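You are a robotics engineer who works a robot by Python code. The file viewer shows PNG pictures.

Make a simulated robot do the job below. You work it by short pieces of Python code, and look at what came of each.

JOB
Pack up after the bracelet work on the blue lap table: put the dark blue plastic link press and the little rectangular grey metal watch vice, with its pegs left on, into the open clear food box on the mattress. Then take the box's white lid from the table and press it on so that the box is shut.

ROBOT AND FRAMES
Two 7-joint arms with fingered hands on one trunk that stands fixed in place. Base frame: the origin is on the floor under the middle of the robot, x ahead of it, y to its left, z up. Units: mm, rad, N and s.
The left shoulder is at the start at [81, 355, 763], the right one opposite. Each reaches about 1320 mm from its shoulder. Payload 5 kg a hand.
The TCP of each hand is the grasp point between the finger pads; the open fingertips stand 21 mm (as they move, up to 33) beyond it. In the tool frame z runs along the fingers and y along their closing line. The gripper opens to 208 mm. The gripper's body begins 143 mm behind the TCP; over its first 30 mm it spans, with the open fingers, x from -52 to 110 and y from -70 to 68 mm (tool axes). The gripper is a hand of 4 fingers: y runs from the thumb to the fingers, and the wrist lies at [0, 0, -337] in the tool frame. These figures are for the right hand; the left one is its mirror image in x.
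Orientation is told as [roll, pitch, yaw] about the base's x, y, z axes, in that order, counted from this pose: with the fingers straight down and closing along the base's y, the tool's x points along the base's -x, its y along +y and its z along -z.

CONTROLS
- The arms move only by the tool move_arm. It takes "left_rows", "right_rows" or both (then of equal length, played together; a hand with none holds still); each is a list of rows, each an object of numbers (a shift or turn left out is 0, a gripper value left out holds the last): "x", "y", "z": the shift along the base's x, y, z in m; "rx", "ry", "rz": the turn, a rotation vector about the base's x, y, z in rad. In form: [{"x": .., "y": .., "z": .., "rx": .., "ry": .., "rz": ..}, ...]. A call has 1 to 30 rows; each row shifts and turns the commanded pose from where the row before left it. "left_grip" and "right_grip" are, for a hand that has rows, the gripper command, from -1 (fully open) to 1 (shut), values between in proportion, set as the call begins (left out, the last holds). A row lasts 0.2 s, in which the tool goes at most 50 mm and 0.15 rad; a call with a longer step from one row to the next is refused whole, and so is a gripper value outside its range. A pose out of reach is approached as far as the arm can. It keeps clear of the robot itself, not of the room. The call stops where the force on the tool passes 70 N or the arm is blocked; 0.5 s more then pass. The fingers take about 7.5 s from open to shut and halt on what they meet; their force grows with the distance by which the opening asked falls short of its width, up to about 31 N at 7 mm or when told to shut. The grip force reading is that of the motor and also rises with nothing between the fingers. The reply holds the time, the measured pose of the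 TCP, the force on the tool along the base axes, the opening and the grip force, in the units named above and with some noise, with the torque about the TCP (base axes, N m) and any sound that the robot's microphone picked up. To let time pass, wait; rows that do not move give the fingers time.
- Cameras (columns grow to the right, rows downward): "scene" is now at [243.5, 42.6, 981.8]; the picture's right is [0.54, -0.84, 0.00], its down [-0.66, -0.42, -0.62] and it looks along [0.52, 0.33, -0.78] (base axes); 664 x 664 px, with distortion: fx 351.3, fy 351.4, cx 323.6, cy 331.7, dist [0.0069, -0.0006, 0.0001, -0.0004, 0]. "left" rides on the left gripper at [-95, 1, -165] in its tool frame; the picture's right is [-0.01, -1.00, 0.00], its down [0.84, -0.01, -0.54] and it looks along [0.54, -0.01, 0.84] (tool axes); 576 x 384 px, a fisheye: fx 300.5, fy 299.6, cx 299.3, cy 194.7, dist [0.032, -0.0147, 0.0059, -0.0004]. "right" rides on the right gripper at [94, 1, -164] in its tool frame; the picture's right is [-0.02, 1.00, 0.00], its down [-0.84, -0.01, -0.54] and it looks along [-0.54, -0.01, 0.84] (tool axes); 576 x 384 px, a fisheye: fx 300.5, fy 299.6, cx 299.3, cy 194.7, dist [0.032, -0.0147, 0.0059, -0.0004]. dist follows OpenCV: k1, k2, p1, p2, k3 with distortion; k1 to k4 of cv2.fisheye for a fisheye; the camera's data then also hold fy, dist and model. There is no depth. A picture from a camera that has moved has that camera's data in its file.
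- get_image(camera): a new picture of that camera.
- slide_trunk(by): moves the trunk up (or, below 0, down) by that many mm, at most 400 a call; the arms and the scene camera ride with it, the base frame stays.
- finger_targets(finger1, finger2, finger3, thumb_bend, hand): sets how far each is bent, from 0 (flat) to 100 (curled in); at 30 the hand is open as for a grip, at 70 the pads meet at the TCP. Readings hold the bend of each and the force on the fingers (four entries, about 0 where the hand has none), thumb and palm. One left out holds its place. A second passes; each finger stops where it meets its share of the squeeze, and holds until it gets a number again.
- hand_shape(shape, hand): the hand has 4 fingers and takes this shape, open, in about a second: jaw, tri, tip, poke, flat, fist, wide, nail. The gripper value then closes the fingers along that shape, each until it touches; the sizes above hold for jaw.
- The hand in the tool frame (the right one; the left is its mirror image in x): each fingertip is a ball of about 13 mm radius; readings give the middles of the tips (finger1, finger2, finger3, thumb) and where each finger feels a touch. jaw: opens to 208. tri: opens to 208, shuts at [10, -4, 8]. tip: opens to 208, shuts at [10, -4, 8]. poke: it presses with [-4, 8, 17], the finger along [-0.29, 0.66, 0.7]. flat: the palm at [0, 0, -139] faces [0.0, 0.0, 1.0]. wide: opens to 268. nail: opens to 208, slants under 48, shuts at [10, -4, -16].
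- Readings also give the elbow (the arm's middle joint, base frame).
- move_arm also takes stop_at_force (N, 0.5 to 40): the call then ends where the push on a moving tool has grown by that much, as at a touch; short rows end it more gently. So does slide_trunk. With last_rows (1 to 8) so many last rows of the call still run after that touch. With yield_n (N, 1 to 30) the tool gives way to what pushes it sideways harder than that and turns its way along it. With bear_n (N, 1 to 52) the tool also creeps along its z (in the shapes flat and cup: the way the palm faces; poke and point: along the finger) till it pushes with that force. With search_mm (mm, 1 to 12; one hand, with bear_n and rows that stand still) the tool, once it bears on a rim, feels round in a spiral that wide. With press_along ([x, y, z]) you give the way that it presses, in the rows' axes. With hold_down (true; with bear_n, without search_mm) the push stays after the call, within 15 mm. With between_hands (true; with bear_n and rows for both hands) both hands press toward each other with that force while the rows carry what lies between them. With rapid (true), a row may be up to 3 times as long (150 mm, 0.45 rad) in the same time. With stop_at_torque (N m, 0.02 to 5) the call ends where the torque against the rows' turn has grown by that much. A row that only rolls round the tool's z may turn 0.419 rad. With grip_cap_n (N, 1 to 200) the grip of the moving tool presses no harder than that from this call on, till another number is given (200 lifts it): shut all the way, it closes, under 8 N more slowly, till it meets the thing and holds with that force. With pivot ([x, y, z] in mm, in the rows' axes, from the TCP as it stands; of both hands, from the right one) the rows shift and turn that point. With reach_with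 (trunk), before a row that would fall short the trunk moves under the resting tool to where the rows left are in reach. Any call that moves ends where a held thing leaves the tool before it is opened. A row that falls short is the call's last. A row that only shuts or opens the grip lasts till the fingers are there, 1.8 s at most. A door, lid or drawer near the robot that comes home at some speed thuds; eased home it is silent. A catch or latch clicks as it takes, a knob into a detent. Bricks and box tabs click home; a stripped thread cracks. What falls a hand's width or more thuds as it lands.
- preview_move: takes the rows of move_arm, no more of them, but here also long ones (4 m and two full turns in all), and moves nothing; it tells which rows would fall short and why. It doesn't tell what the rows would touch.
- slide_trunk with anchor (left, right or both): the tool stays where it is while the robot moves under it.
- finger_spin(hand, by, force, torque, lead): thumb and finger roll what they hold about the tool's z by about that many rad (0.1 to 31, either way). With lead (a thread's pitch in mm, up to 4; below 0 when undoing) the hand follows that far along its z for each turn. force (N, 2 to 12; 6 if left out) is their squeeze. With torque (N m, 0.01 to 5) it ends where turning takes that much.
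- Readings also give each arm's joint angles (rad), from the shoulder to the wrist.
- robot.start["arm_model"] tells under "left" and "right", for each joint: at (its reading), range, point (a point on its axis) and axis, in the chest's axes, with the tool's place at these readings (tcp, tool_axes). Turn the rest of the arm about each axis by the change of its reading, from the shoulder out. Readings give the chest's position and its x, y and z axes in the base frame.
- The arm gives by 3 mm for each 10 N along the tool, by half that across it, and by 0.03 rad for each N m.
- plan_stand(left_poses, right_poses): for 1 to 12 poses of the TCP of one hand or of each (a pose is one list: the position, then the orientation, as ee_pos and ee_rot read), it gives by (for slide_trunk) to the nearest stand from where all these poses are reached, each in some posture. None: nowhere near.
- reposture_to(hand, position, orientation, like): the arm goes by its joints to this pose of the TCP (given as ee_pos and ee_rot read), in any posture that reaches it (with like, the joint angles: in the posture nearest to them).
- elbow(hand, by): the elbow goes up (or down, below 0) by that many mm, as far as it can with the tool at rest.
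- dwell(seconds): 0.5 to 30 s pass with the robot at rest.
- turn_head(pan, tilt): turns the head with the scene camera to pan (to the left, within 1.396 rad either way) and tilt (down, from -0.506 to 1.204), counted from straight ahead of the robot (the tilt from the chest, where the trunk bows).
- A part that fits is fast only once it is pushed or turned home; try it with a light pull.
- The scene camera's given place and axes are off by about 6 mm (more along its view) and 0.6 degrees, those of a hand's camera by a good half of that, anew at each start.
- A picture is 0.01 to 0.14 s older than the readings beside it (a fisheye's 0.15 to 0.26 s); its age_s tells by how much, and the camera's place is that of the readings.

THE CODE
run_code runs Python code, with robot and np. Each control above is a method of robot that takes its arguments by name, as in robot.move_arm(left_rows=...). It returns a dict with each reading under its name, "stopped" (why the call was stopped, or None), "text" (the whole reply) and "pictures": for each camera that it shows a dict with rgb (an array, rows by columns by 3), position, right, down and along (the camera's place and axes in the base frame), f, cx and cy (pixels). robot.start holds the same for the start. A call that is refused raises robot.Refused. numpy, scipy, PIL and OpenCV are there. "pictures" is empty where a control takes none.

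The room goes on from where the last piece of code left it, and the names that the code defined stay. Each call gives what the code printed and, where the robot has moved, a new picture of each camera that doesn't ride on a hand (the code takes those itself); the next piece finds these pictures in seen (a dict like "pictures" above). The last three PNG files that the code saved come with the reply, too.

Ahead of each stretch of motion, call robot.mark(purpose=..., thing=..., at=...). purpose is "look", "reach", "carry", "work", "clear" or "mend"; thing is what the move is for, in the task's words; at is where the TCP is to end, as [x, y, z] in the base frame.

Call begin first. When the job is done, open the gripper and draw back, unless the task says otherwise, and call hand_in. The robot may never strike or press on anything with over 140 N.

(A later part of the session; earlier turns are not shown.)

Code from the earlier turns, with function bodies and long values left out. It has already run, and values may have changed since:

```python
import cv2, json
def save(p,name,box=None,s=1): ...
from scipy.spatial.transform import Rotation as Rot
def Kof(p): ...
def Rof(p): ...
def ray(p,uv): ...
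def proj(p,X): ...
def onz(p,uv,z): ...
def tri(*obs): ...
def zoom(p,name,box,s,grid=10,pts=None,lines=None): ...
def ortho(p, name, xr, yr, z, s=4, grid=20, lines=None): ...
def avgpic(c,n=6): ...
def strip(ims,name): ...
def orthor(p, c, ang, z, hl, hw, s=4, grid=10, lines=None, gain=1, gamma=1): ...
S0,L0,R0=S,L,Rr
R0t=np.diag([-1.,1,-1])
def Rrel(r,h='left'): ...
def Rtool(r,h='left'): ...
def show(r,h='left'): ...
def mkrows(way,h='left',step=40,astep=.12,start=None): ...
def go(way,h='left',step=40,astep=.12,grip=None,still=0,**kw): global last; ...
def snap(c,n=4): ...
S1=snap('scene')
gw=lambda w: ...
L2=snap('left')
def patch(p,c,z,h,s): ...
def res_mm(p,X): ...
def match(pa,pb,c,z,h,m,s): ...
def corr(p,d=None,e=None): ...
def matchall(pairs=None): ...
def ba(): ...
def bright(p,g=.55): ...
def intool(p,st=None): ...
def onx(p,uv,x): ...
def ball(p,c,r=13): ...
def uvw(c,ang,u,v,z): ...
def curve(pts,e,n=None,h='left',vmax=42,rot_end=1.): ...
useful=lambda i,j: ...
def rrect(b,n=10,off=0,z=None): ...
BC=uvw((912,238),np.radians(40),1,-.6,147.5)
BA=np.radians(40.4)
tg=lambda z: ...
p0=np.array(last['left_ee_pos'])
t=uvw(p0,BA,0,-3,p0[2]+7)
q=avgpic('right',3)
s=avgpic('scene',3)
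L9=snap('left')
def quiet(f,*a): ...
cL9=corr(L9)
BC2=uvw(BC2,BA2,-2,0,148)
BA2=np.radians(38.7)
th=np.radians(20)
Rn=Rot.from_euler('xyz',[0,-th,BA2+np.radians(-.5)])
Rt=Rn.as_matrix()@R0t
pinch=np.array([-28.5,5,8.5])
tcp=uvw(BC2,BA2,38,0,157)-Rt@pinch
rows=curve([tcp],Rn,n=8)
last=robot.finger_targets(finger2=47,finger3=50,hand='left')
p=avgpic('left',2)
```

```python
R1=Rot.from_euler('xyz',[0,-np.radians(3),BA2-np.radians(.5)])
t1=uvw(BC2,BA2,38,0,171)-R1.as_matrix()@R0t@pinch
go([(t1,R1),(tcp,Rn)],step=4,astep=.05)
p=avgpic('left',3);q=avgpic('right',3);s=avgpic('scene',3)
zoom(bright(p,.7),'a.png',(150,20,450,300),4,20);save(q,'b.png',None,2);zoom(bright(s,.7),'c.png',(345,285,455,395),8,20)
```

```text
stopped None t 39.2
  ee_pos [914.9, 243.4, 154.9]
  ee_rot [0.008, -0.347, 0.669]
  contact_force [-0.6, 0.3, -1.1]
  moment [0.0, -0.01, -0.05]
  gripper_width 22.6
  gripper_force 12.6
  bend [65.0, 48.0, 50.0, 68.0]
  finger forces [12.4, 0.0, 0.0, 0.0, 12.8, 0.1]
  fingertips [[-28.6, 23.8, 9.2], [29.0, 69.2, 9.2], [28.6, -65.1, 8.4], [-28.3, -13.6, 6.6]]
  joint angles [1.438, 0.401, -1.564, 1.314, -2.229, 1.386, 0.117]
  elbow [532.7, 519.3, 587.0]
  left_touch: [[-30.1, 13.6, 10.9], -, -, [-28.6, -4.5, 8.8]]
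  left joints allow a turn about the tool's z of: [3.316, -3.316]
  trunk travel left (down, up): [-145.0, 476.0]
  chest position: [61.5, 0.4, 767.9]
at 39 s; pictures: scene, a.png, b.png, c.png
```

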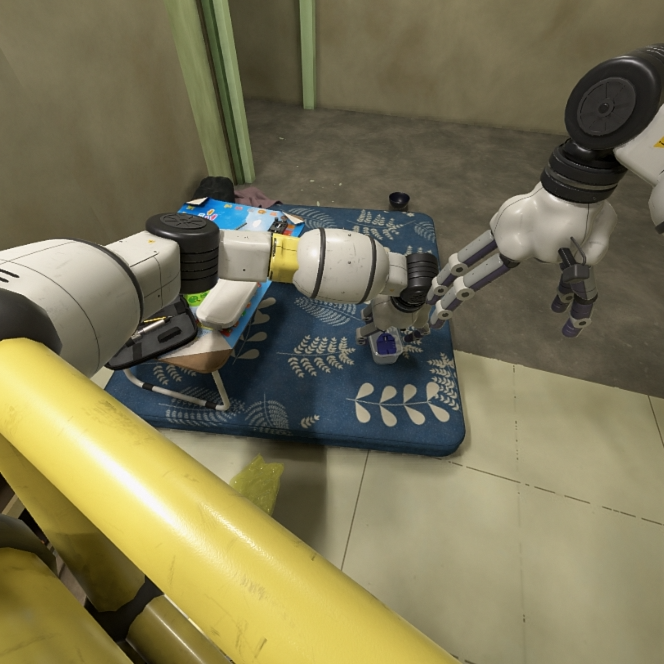

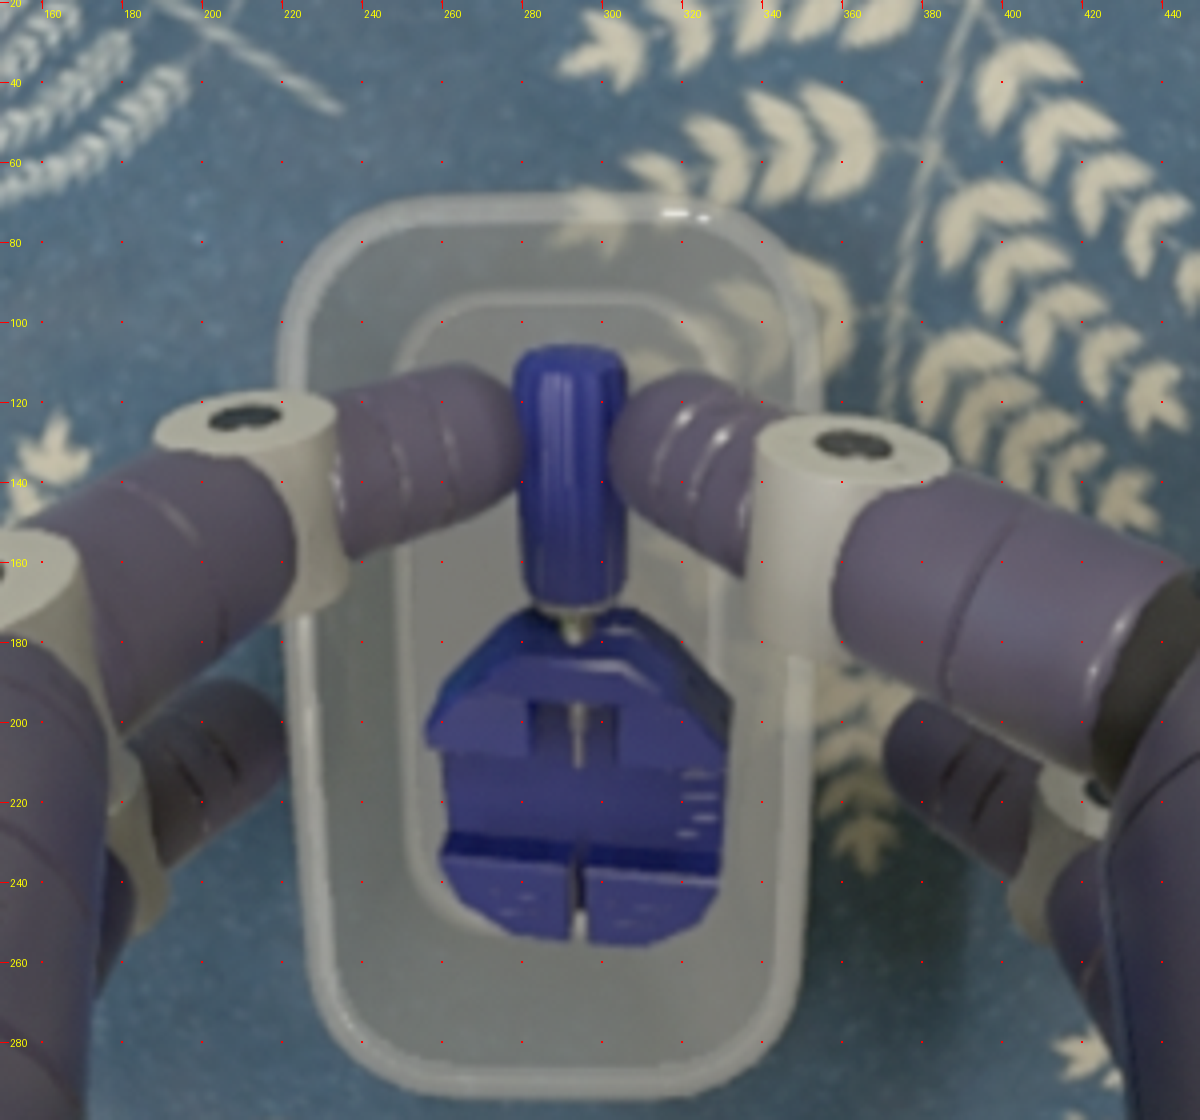

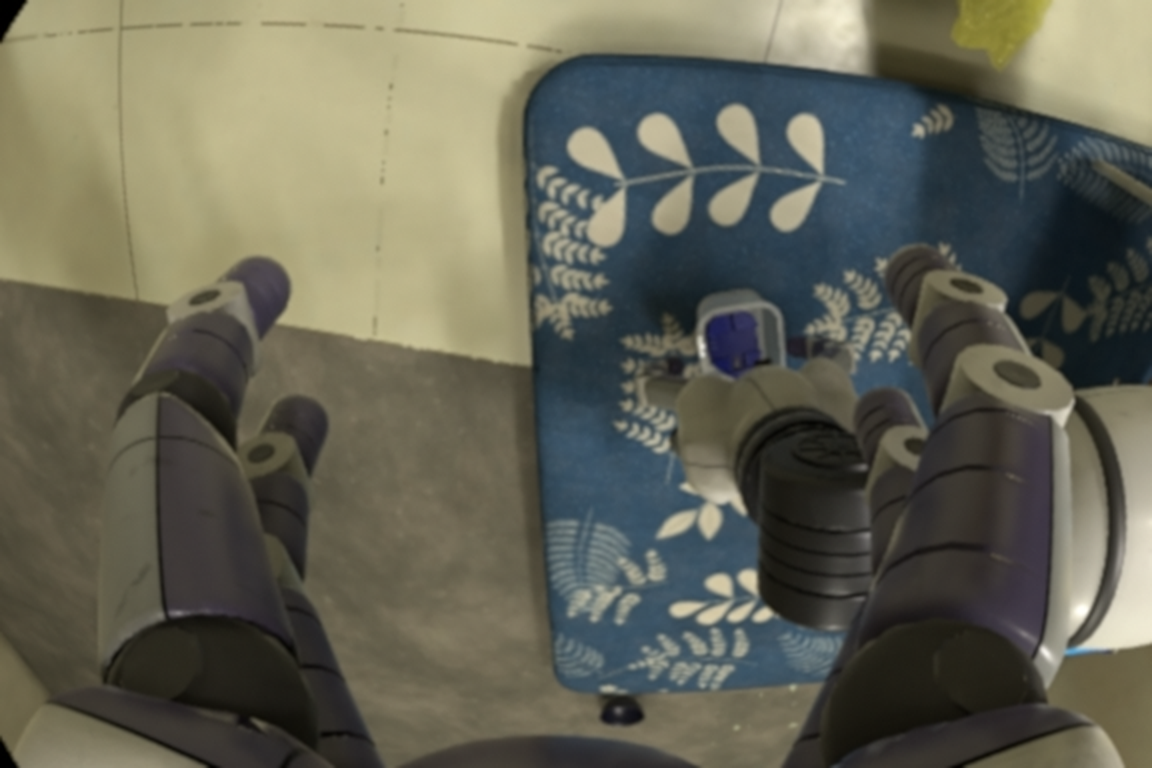

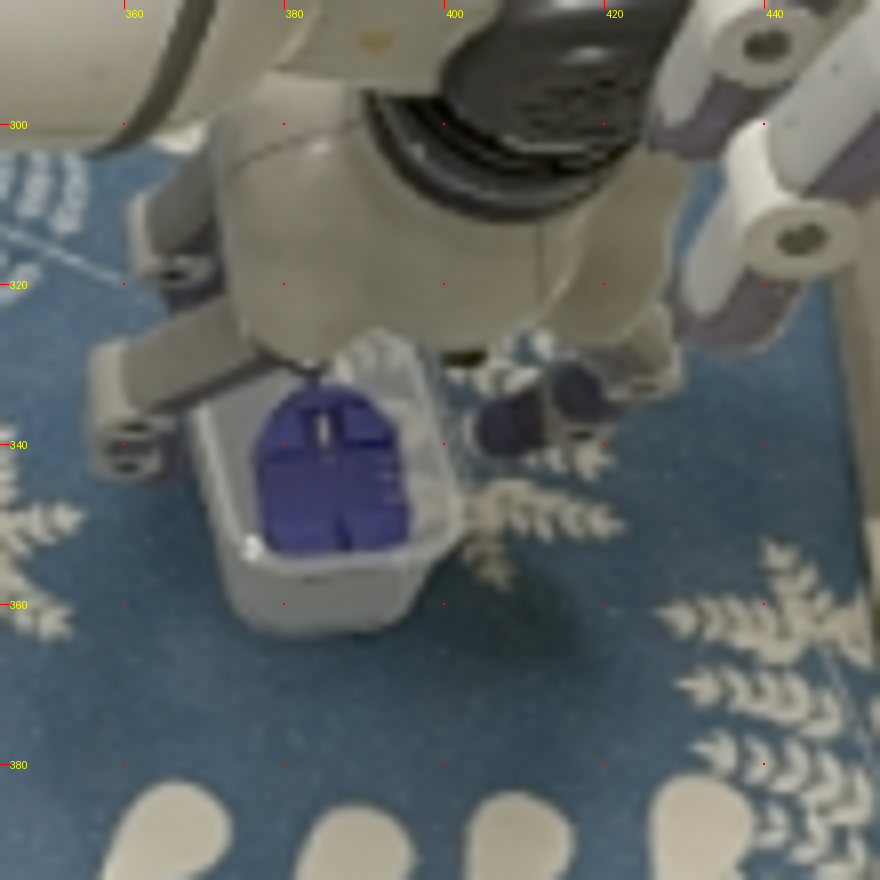

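```python
robot.mark(purpose='clear',thing='dark blue plastic link press',at=[915,245,215])
last=robot.finger_targets(finger1=64,thumb_bend=67,hand='left');show(last)
L10=snap('left',3);s=avgpic('scene',3)
zoom(bright(L10,.7),'a.png',(150,20,450,300),4,20)
```

```text
stopped None t 40.4
  ee_pos [914.9, 243.5, 155.0]
  ee_rot [0.007, -0.346, 0.669]
  contact_force [-0.6, -0.2, -0.5]
  moment [0.0, 0.02, 0.03]
  gripper_width 31.0
  gripper_force 0.0
  bend [64.0, 47.0, 50.0, 68.0]
  finger forces [0.0, 0.0, 0.1, 0.0, 0.0, 0.0]
  fingertips [[-28.3, 28.2, 9.1], [29.3, 72.2, 6.8], [28.6, -65.1, 8.4], [-29.2, -18.4, 7.8]]
  joint angles [1.438, 0.401, -1.562, 1.312, -2.225, 1.386, 0.113]
  elbow [532.7, 519.3, 587.0]
  left_mean force: [-0.1, -0.07, 0.42]
  right_mean force: [-0.11, 0.29, 0.37]
  trunk travel left (down, up): [-145.0, 476.0]
  chest position: [61.6, 0.4, 767.9]
at 40 s; pictures: scene, a.png
```

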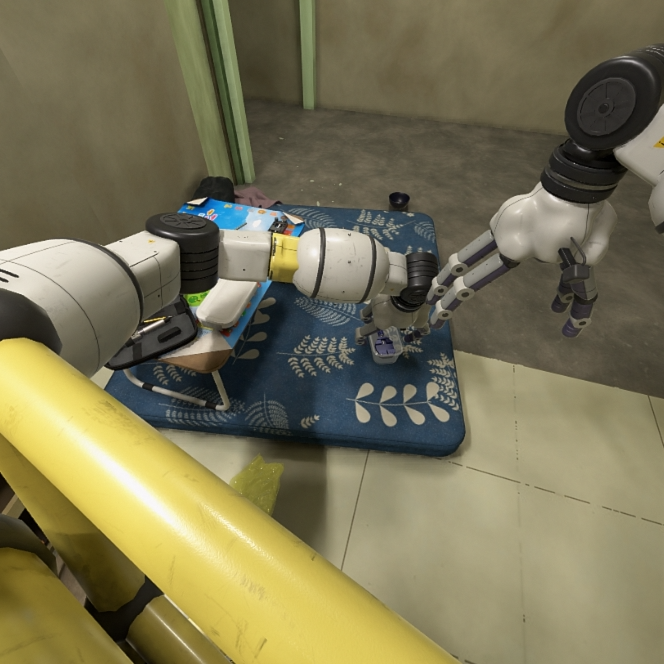

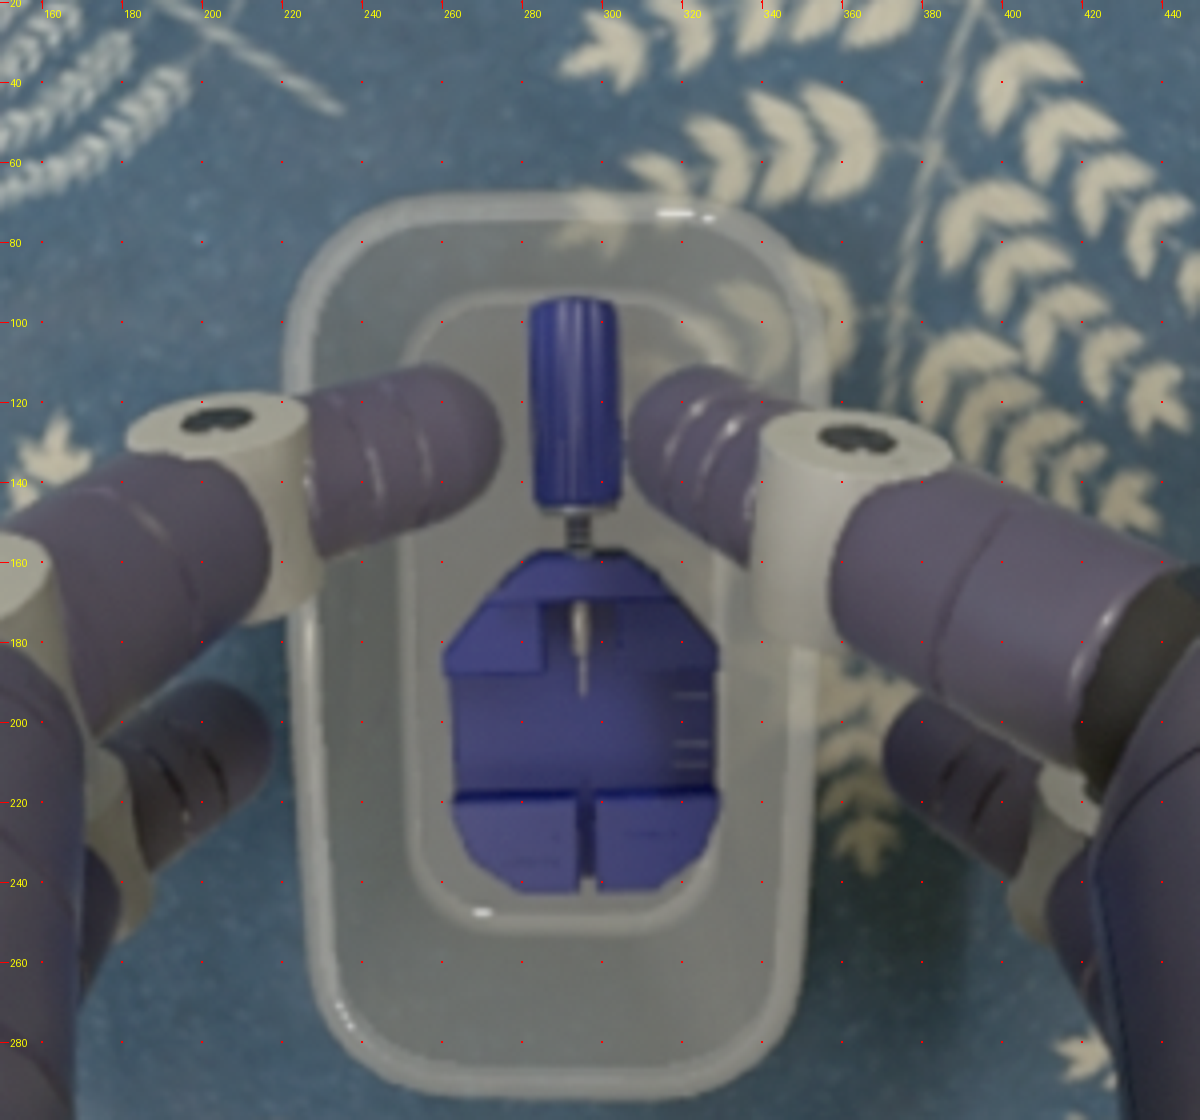

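```python
cL2=corr(L2);cL0=corr(L0);cS=corr(S1)
print('peg1',tri((cS,(275.5,218)),(cL2,(406,87))),'peg2',tri((cS,(283.7,219)),(cL2,(429.7,99.7))))
h=onz(cL2,[(395.7,91.3),(391.5,99),(424,106.8),(419.8,113.7)],369.5);print(h)
d=(h[0]+h[1]-h[2]-h[3]);VA=np.arctan2(d[1],d[0])-np.pi/2;VC=uvw(h.mean(0),VA,-13,0,359.5);print(VC,np.degrees(VA))
last=robot.move_arm(left_rows=mkrows([((916,245,175),(0,-.31,.67)),((916,248,215),(0,-.22,.65))],step=20));
t=uvw(VC,VA,-29,0,418)
robot.mark(purpose='reach',thing='grey metal watch vice',at=[float(t[0]),float(t[1]),384])
rows=curve([(910,300,345),(903,440,440),(897,560,440),t],(0,0,VA),vmax=42,rot_end=.85)
print(len(rows),robot.preview_move(left_rows=rows)['text'])
last=robot.move_arm(left_rows=rows,left_grip=gw(56));show(last)
L11=snap('left');save(L11,'a.png',None,2);zoom(bright(L11,.7),'b.png',(220,20,380,180),7,20)
```

```text
peg1 (array([946. , 657.8, 378.8]), [0.1, 0.1]) peg2 (array([953.6, 632.8, 380.1]), [0.1, 0.1])
[[937.07493364 658.46739276 369.5       ]
 [929.0578044  656.25005797 369.5       ]
 [945.87685566 626.44963959 369.5       ]
 [938.15413701 624.51357124 369.5       ]]
[925.02480252 637.90640874 359.5       ] 15.681463161631006
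14 every row is in reach
left fingertips at the last pose, as now bent (base frame): [[918.0, 663.0, 408.0], [850.0, 690.0, 409.0], [888.0, 558.0, 408.0], [932.0, 616.0, 408.0]]
stopped None t 45.1
  ee_pos [897.6, 629.1, 417.0]
  ee_rot [-0.006, -0.001, 0.28]
  contact_force [-0.7, -0.1, 0.1]
  moment [0.09, -0.04, 0.0]
  gripper_width 55.9
  gripper_force 0.1
  bend [59.0, 59.0, 59.0, 59.0]
  finger forces [0.0, 0.0, 0.1, 0.1, 0.0, 0.0]
  fingertips [[-28.0, 41.0, 7.5], [29.0, 41.2, 8.8], [29.4, -41.5, 7.6], [-29.3, -40.9, 8.9]]
  joint angles [1.682, 0.873, -1.346, 1.162, -1.695, 1.646, -1.016]
  elbow [434.2, 724.3, 724.6]
  left joints allow a turn about the tool's z of: [1.92, -4.014]
  trunk travel left (down, up): [-145.0, 476.0]
  chest position: [61.8, 0.4, 767.0]
at 45 s; pictures: scene, a.png, b.png
```

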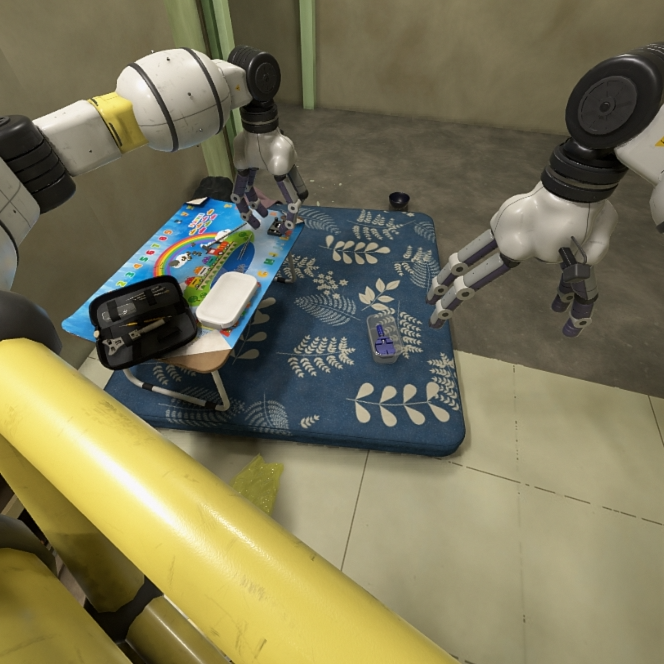

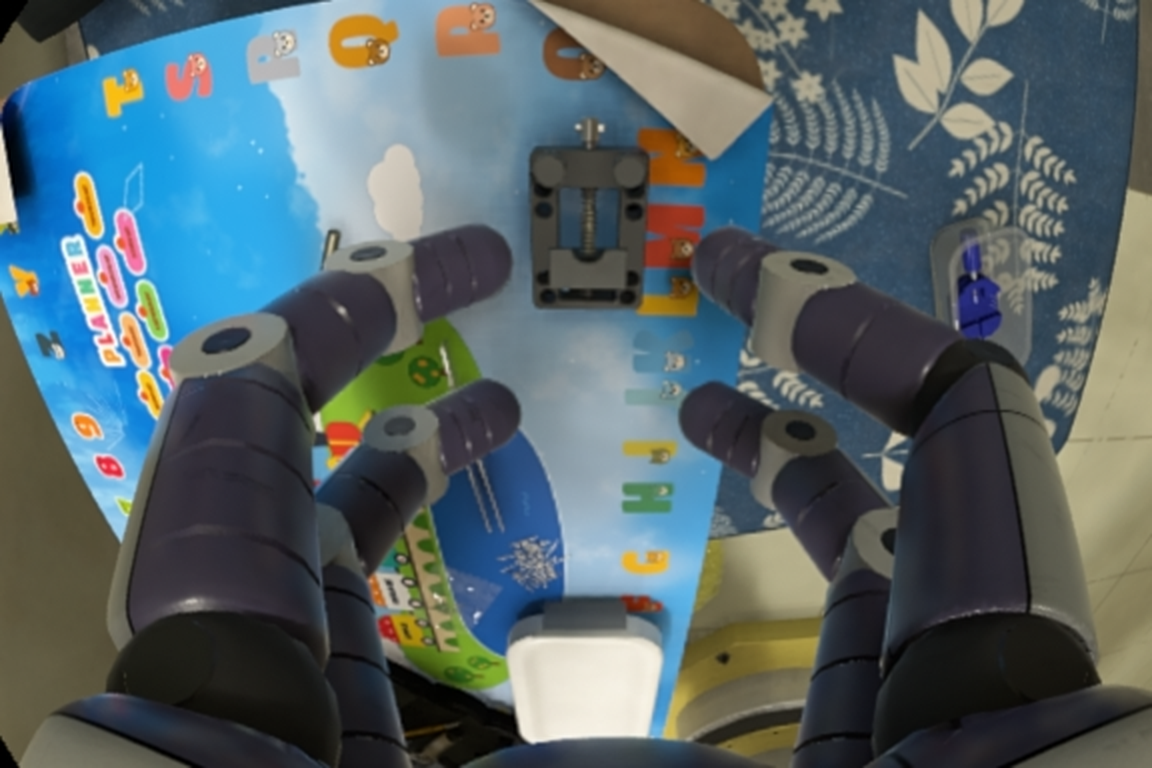

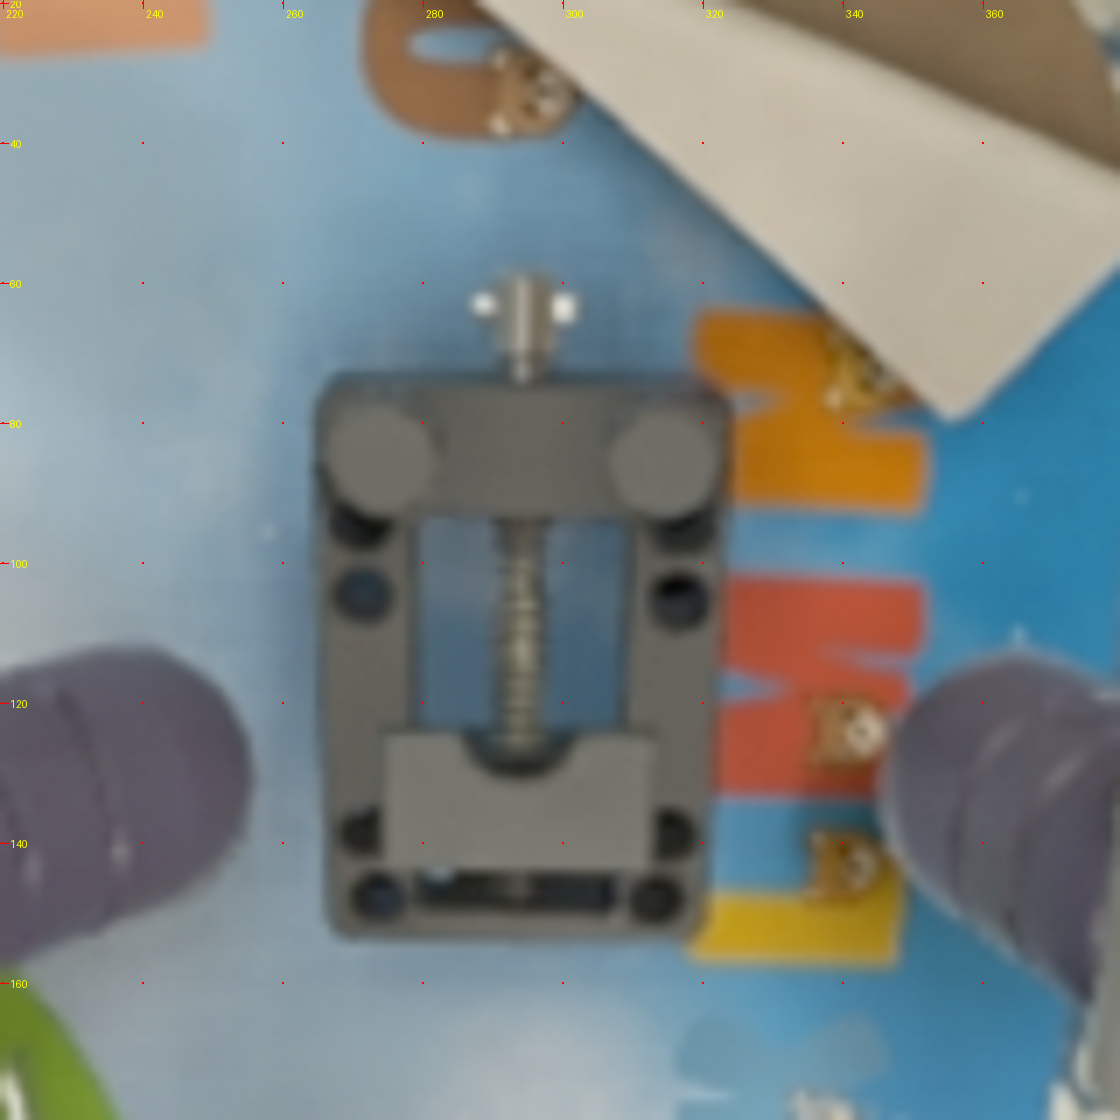

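```python
matchall(useful);quiet(ba)
cL11=corr(L11);cL10=corr(L10);cL2=corr(L2);cL0=corr(L0);cS=corr(S1)
print('hole',tri((cL11,(271.5,104.5)),(cL2,(391.5,99)),(cL0,(45.7,6.3))))
print('hole',tri((cL11,(316.5,105.5)),(cL2,(419.8,113.7))))
print('hole',tri((cL11,(273.5,147.7)),(cL0,(54.7,30.3))))
print('hole',tri((cL11,(313.3,148)),(cL0,(71.3,18))))
print('peg',tri((cL11,(274,85.5)),(cL2,(406,87)),(cS,(275.5,218))))
print('screw',tri((cL11,(294.3,63.2)),(cL2,(420,78))))
strip([orthor(cL11,VC,VA,z,60,35,6,gamma=.7) for z in (370,364.5)],'a.png')
strip([orthor(cL10,BC2,BA2,z,90,55,4,gamma=.7) for z in (148,108,89.5)],'b.png')
```

```text
left [ 1.3659e+00 -1.2495e+00 -4.0656e+00  4.8000e-03 -1.9000e-03 -3.0000e-03]
planes [np.float64(359.5183164726098), np.float64(88.49515574555498)] [0.62521581 0.67319542]
17 left [ 1.0746e+00  6.2560e-01  1.3976e+00 -1.2000e-03  6.0000e-04 -2.0000e-04]
18 left [ 1.2285e+00 -1.9142e+00  9.4600e-02  3.0000e-03 -8.0000e-04 -3.6000e-03]

hole (array([928.5, 657.5, 370.8]), [0.1, 0.3, 0.3])
hole (array([937.2, 625.9, 370.8]), [0.2, 0.2])
hole (array([895.2, 647.1, 370.7]), [0.2, 0.2])
hole (array([903.7, 617.4, 370.8]), [0.1, 0.1])
peg (array([945. , 659. , 379.4]), [0.3, 0.3, 0.2])
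screw (array([961.9, 650. , 367.3]), [0.1, 0.1])
at 45 s; pictures: a.png, b.png
```

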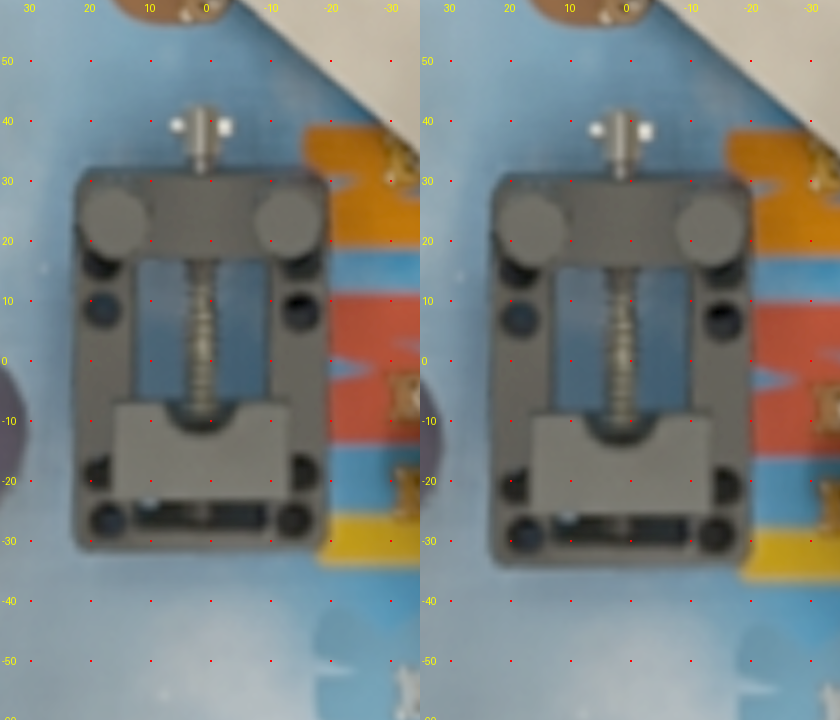

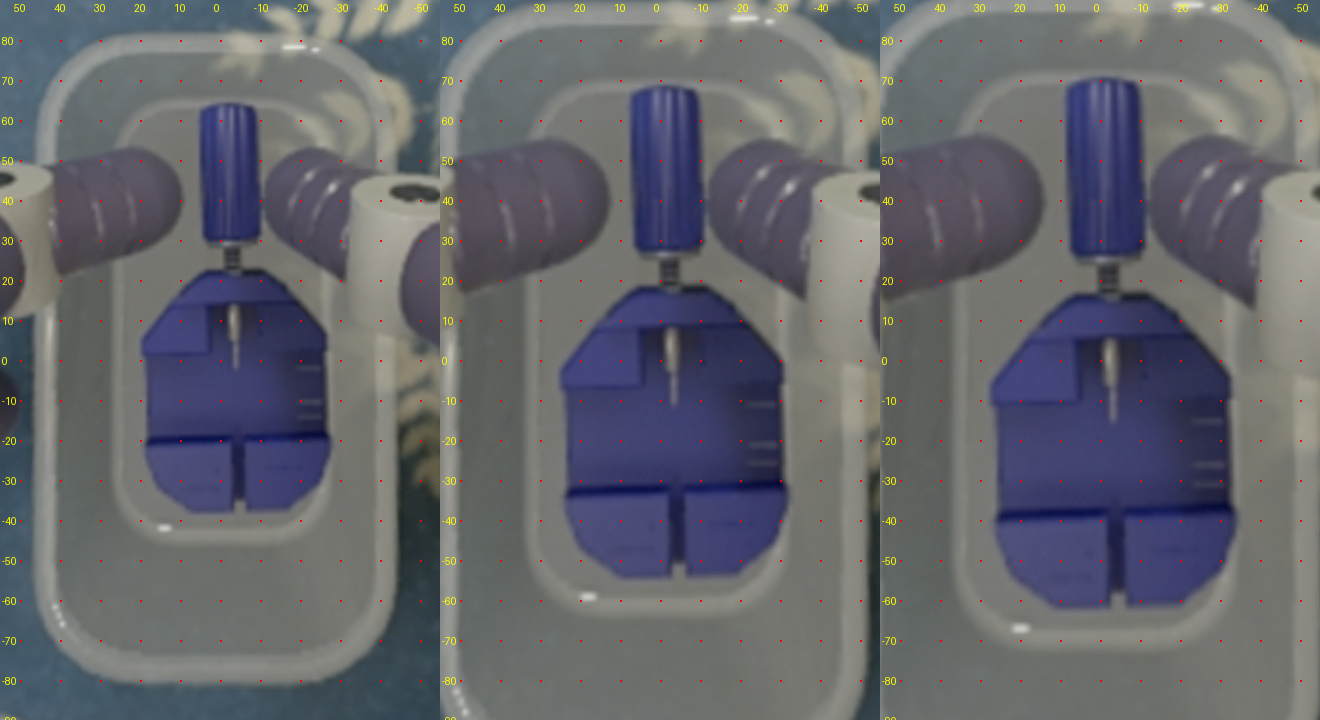

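```python
t=uvw(VC,VA,-29,2.7,389)
rows=mkrows([(t,(0,.02,.272))],step=5)+[dict(z=-.0012)]*7
last=robot.move_arm(left_rows=rows,stop_at_force=2.5);show(last)
L12=snap('left',3);zoom(bright(L12,.7),'b.png',(180,40,420,260),5,20)
```

```text
stopped stopped in row 12 (left hand): the force on the tool changed by as much as was asked; the commanded pose now lies on the row's line, as far along as the tool got t 48.0
  ee_pos [896.1, 632.3, 385.2]
  ee_rot [0.01, 0.021, 0.274]
  contact_force [0.3, -0.5, 0.8]
  moment [-0.08, -0.01, 0.01]
  gripper_width 55.9
  gripper_force 0.1
  bend [59.0, 59.0, 59.0, 59.0]
  finger forces [0.0, 0.0, 0.0, 0.0, 0.7, 0.1]
  fingertips [[-28.0, 41.0, 7.5], [29.0, 41.2, 8.8], [29.4, -41.5, 7.6], [-29.4, -41.0, 7.4]]
  joint angles [1.653, 0.853, -1.356, 1.126, -1.703, 1.627, -1.04]
  elbow [438.9, 714.8, 706.9]
  left_touch: [-, -, -, [-36.7, -44.5, 22.9]]
  left joints allow a turn about the tool's z of: [1.92, -4.014]
  trunk travel left (down, up): [-145.0, 476.0]
  chest position: [61.5, 1.0, 767.7]
  stopped in row 12 (left hand): the force on the tool changed by as much as was asked; the commanded pose now lies on the row's line, as far along as the tool got
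at 48 s; pictures: scene, b.png
```

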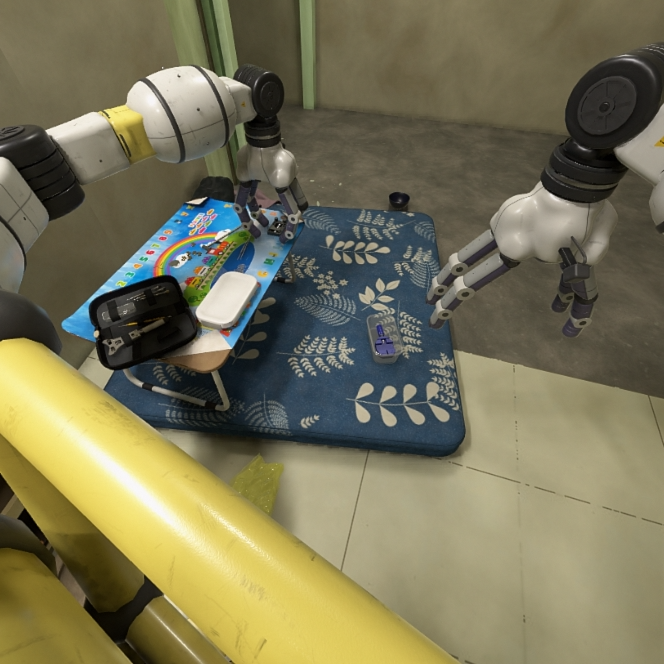

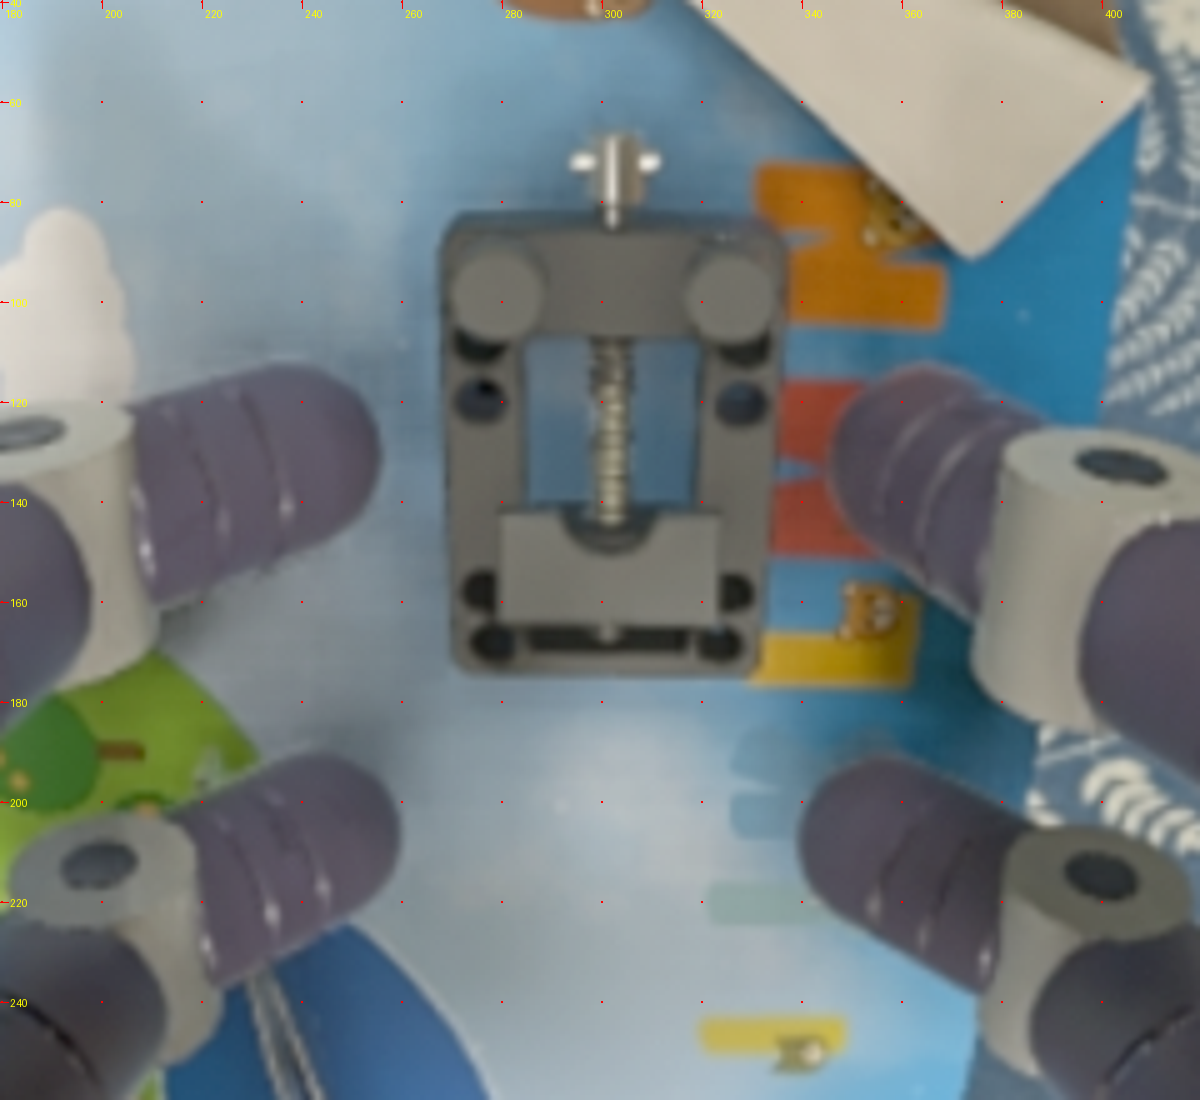

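```python
last=robot.finger_targets(finger1=68,thumb_bend=68,hand='left');show(last)
p=avgpic('left',3);zoom(bright(p,.7),'b.png',(180,40,420,260),5,20)
```

```text
stopped None t 49.3
  ee_pos [897.3, 631.7, 386.9]
  ee_rot [0.002, 0.016, 0.272]
  contact_force [-0.3, 0.3, 5.7]
  moment [-0.18, -0.26, -0.02]
  gripper_width 48.3
  gripper_force 5.8
  bend [64.0, 59.0, 59.0, 63.0]
  finger forces [3.6, 0.0, 0.1, 0.1, 8.4, 0.1]
  fingertips [[-28.9, 26.8, 10.2], [29.0, 41.2, 8.8], [29.4, -41.5, 7.6], [-28.8, -37.1, 12.2]]
  joint angles [1.653, 0.857, -1.353, 1.131, -1.702, 1.623, -1.04]
  elbow [436.1, 716.8, 711.1]
  left_mean force: [-0.2, -0.71, 4.06]
  left_touch: [[-29.5, 16.1, 15.1], -, -, [-33.5, -35.0, 21.8]]
  right_mean force: [0.25, -0.24, 0.02]
  trunk travel left (down, up): [-145.0, 476.0]
  chest position: [61.3, 0.9, 767.8]
at 49 s; pictures: scene, b.png
```

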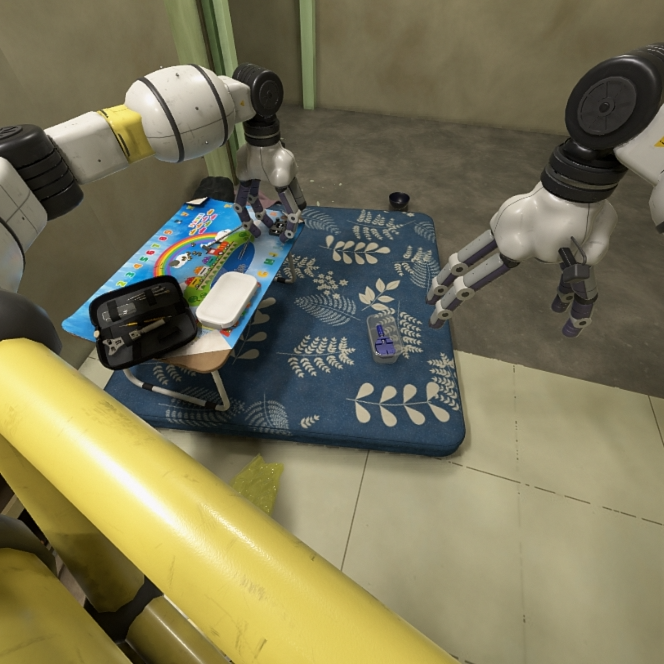

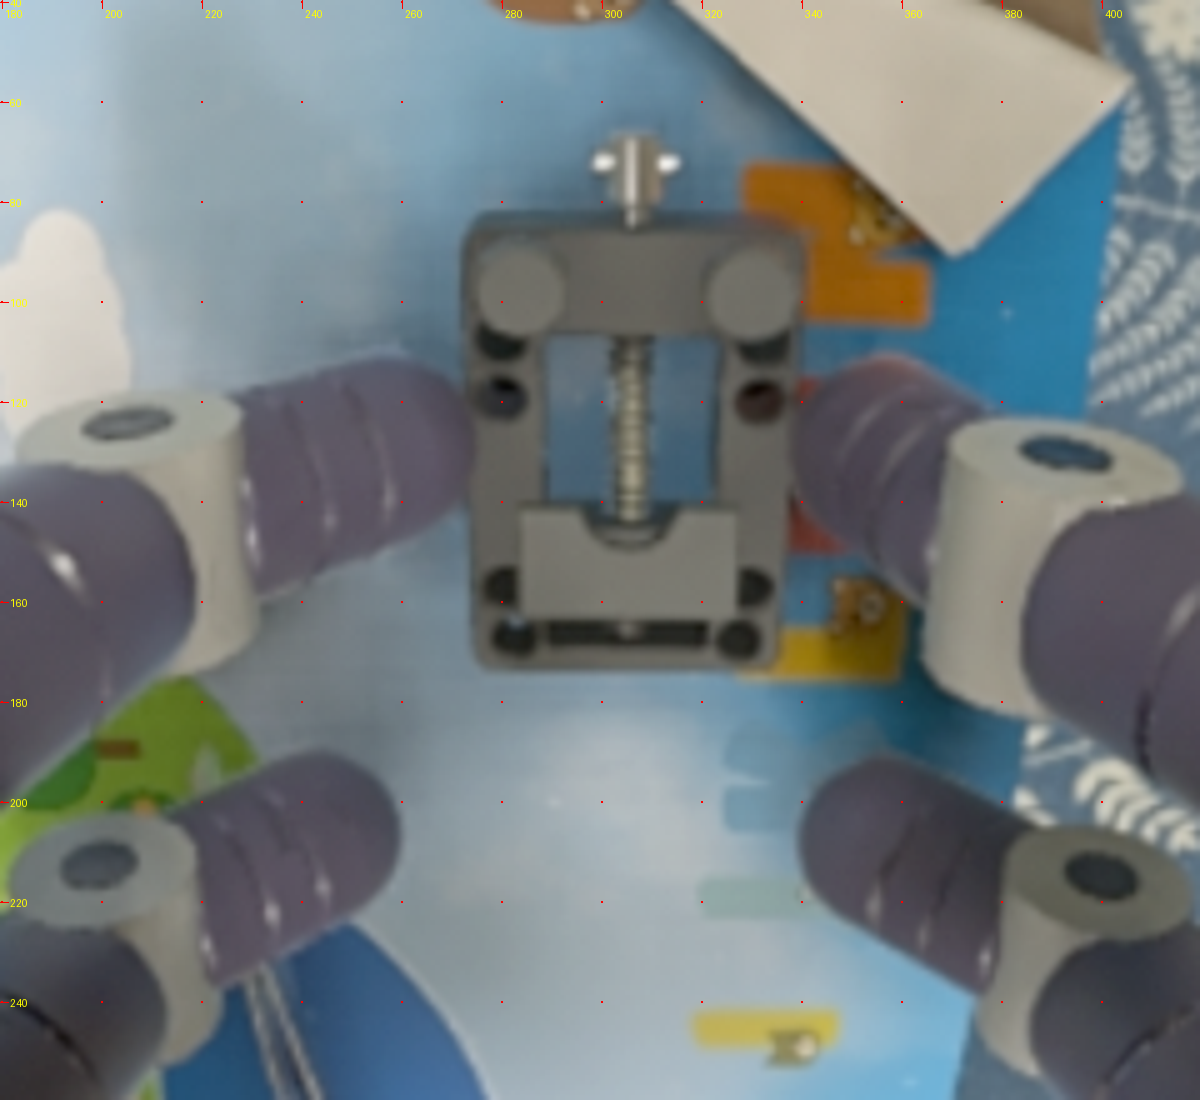

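```python
last=robot.dwell(seconds=0.5);show(last)
```

```text
stopped None t 49.8
  ee_pos [897.3, 631.9, 387.0]
  ee_rot [0.004, 0.014, 0.272]
  contact_force [-1.0, -0.9, 5.8]
  moment [-0.13, -0.21, -0.03]
  gripper_width 48.3
  gripper_force 6.2
  bend [64.0, 59.0, 59.0, 63.0]
  finger forces [3.9, 0.0, 0.1, 0.0, 7.8, 0.0]
  fingertips [[-29.0, 26.5, 11.1], [29.0, 41.2, 8.8], [29.4, -41.5, 7.6], [-28.8, -37.1, 12.2]]
  joint angles [1.653, 0.859, -1.353, 1.131, -1.702, 1.623, -1.04]
  elbow [436.1, 716.8, 711.1]
  left_mean force: [-0.47, 0.17, 6.3]
  left_touch: [[-30.3, 16.9, 14.8], -, -, [-33.9, -35.2, 20.7]]
  right_mean force: [0.2, 0.47, -0.18]
  trunk travel left (down, up): [-145.0, 476.0]
  chest position: [61.3, 0.9, 767.8]
at 50 s; pictures: scene
```

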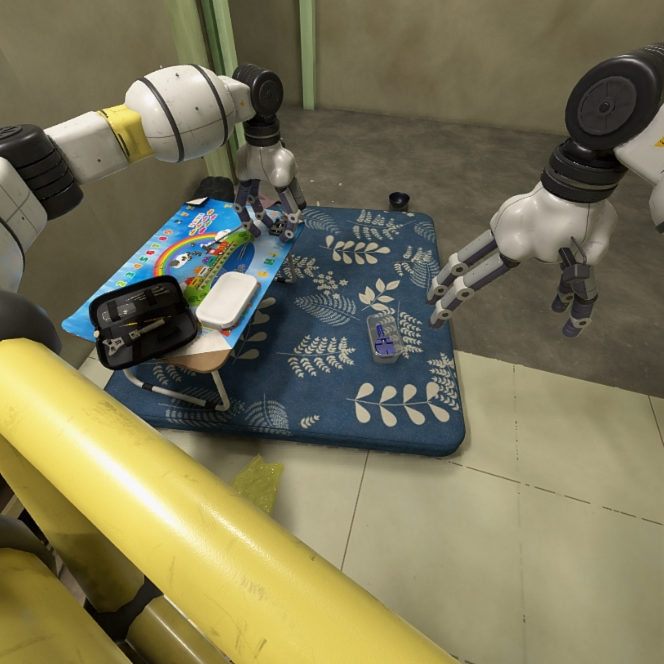

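```python
last=robot.move_arm(left_rows=[{}]*2,left_grip=1);show(last)
p=avgpic('left',3);zoom(bright(p,.7),'b.png',(180,40,420,260),5,20)
```

```text
stopped None t 52.5
  ee_pos [896.7, 631.8, 385.3]
  ee_rot [0.009, 0.018, 0.27]
  contact_force [0.1, -0.2, 2.8]
  moment [0.05, -0.08, -0.04]
  gripper_width 23.2
  gripper_force 22.4
  bend [65.0, 71.0, 71.0, 63.0]
  finger forces [19.9, 0.1, 0.0, 0.0, 21.0, 0.1]
  fingertips [[-29.3, 26.9, 9.0], [28.8, 9.5, 7.7], [28.9, -9.9, 7.9], [-29.1, -34.2, 9.1]]
  joint angles [1.653, 0.853, -1.356, 1.127, -1.705, 1.627, -1.04]
  elbow [439.9, 716.4, 712.0]
  left_mean force: [0.35, -0.79, 3.54]
  left_touch: [[-30.4, 17.6, 12.5], -, -, [-28.9, -25.1, 12.1]]
  right_mean force: [-0.04, 0.02, 0.11]
  left joints allow a turn about the tool's z of: [1.92, -4.014]
  trunk travel left (down, up): [-145.0, 476.0]
  chest position: [61.4, 0.9, 767.7]
at 53 s; pictures: scene, b.png
```

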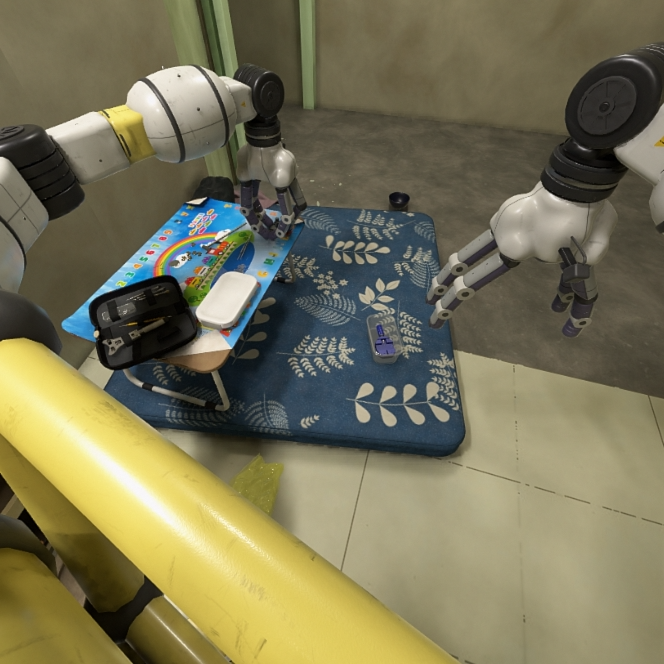

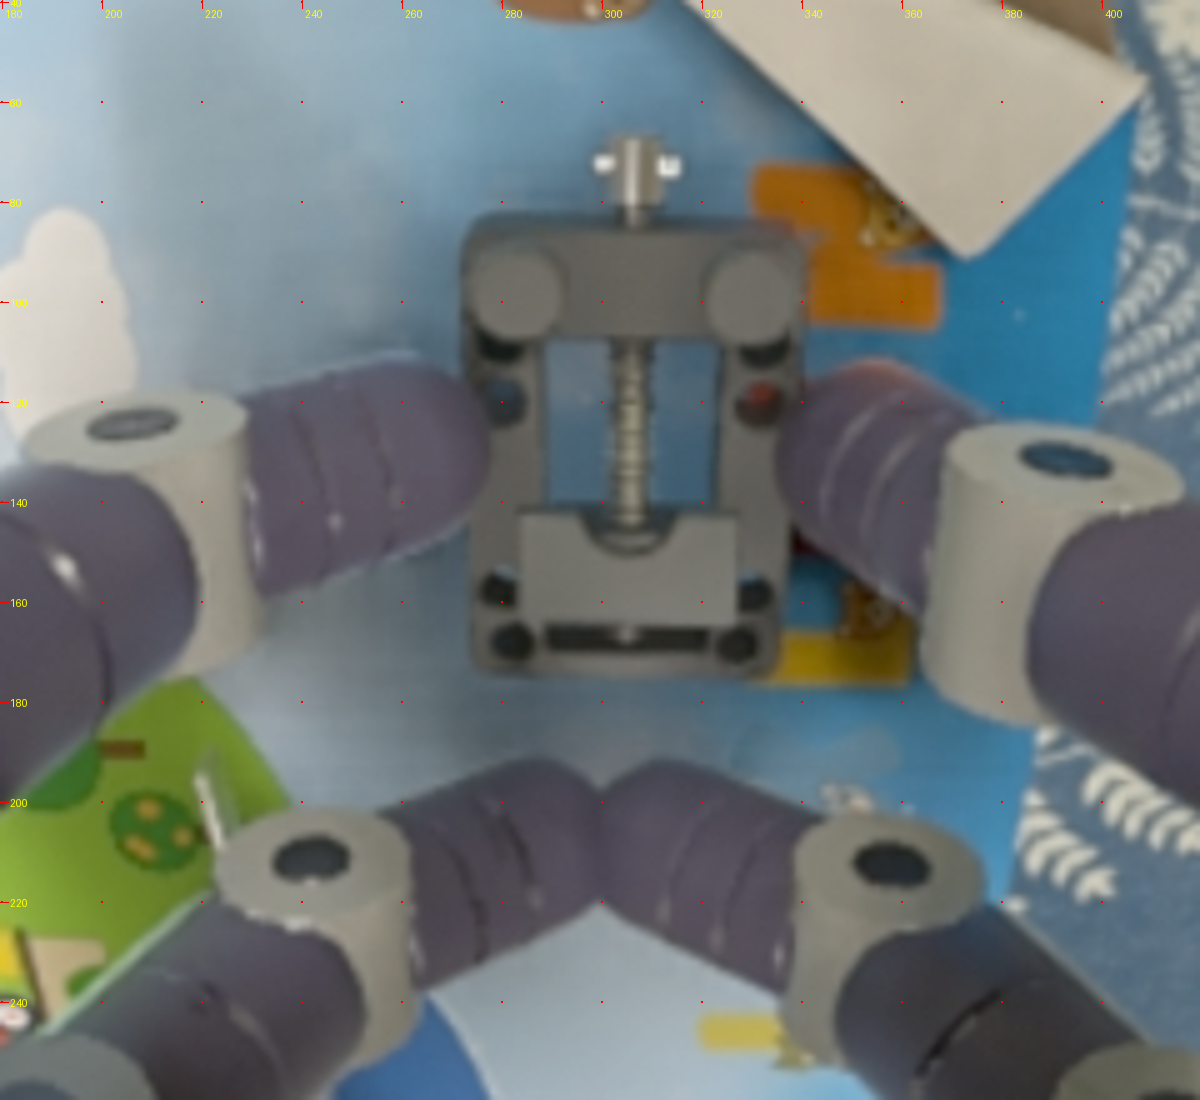

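```python
Vg=p
robot.mark(purpose='carry',thing='grey metal watch vice',at=[885,270,138])
rows=[dict(z=.003),dict(z=.005),dict(z=.007),dict(z=.007)]
last=robot.move_arm(left_rows=rows);show(last)
p=avgpic('left',3);zoom(bright(p,.7),'b.png',(180,40,420,260),5,20)
def shift(a,b,box):
    A=cv2.cvtColor(a['rgb'],cv2.COLOR_RGB2GRAY).astype(np.float32);B=cv2.cvtColor(b['rgb'],cv2.COLOR_RGB2GRAY).astype(np.float32)
    T=A[box[1]:box[3],box[0]:box[2]];W=np.array([[1,0,box[0]],[0,1,box[1]]],np.float32)
    c,W=cv2.findTransformECC(T,B,W,cv2.MOTION_AFFINE,(3,100,1e-6),None,1)
    m=np.array([T.shape[1]/2,T.shape[0]/2,1]);return round(c,3),W[:,:2].round(3).tolist(),(W@m-m[:2]-box[:2]).round(2)
print(shift(Vg,p,(277,66,335,172)))
```

```text
stopped None t 53.9
  ee_pos [897.2, 632.3, 406.2]
  ee_rot [0.008, 0.023, 0.272]
  contact_force [-0.1, -0.2, -1.0]
  moment [0.02, 0.03, -0.02]
  gripper_width 21.0
  gripper_force 21.4
  bend [65.0, 71.0, 71.0, 63.0]
  finger forces [23.3, 0.0, 0.0, 0.0, 18.5, 0.1]
  fingertips [[-28.0, 24.9, 8.5], [28.8, 9.5, 7.7], [28.9, -9.9, 7.9], [-28.6, -26.8, 6.6]]
  joint angles [1.676, 0.853, -1.351, 1.126, -1.7, 1.656, -1.04]
  elbow [440.7, 716.0, 719.2]
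  left_touch: [[-30.2, 23.3, 23.0], -, -, [-29.0, -17.8, 9.6]]
  left joints allow a turn about the tool's z of: [1.92, -4.014]
  trunk travel left (down, up): [-145.0, 476.0]
  chest position: [61.6, 1.0, 767.7]
(0.763, [[0.9179999828338623, -0.010999999940395355], [0.07800000160932541, 0.984000027179718]], array([-8.18, -0.71]))
at 54 s; pictures: scene, b.png
```

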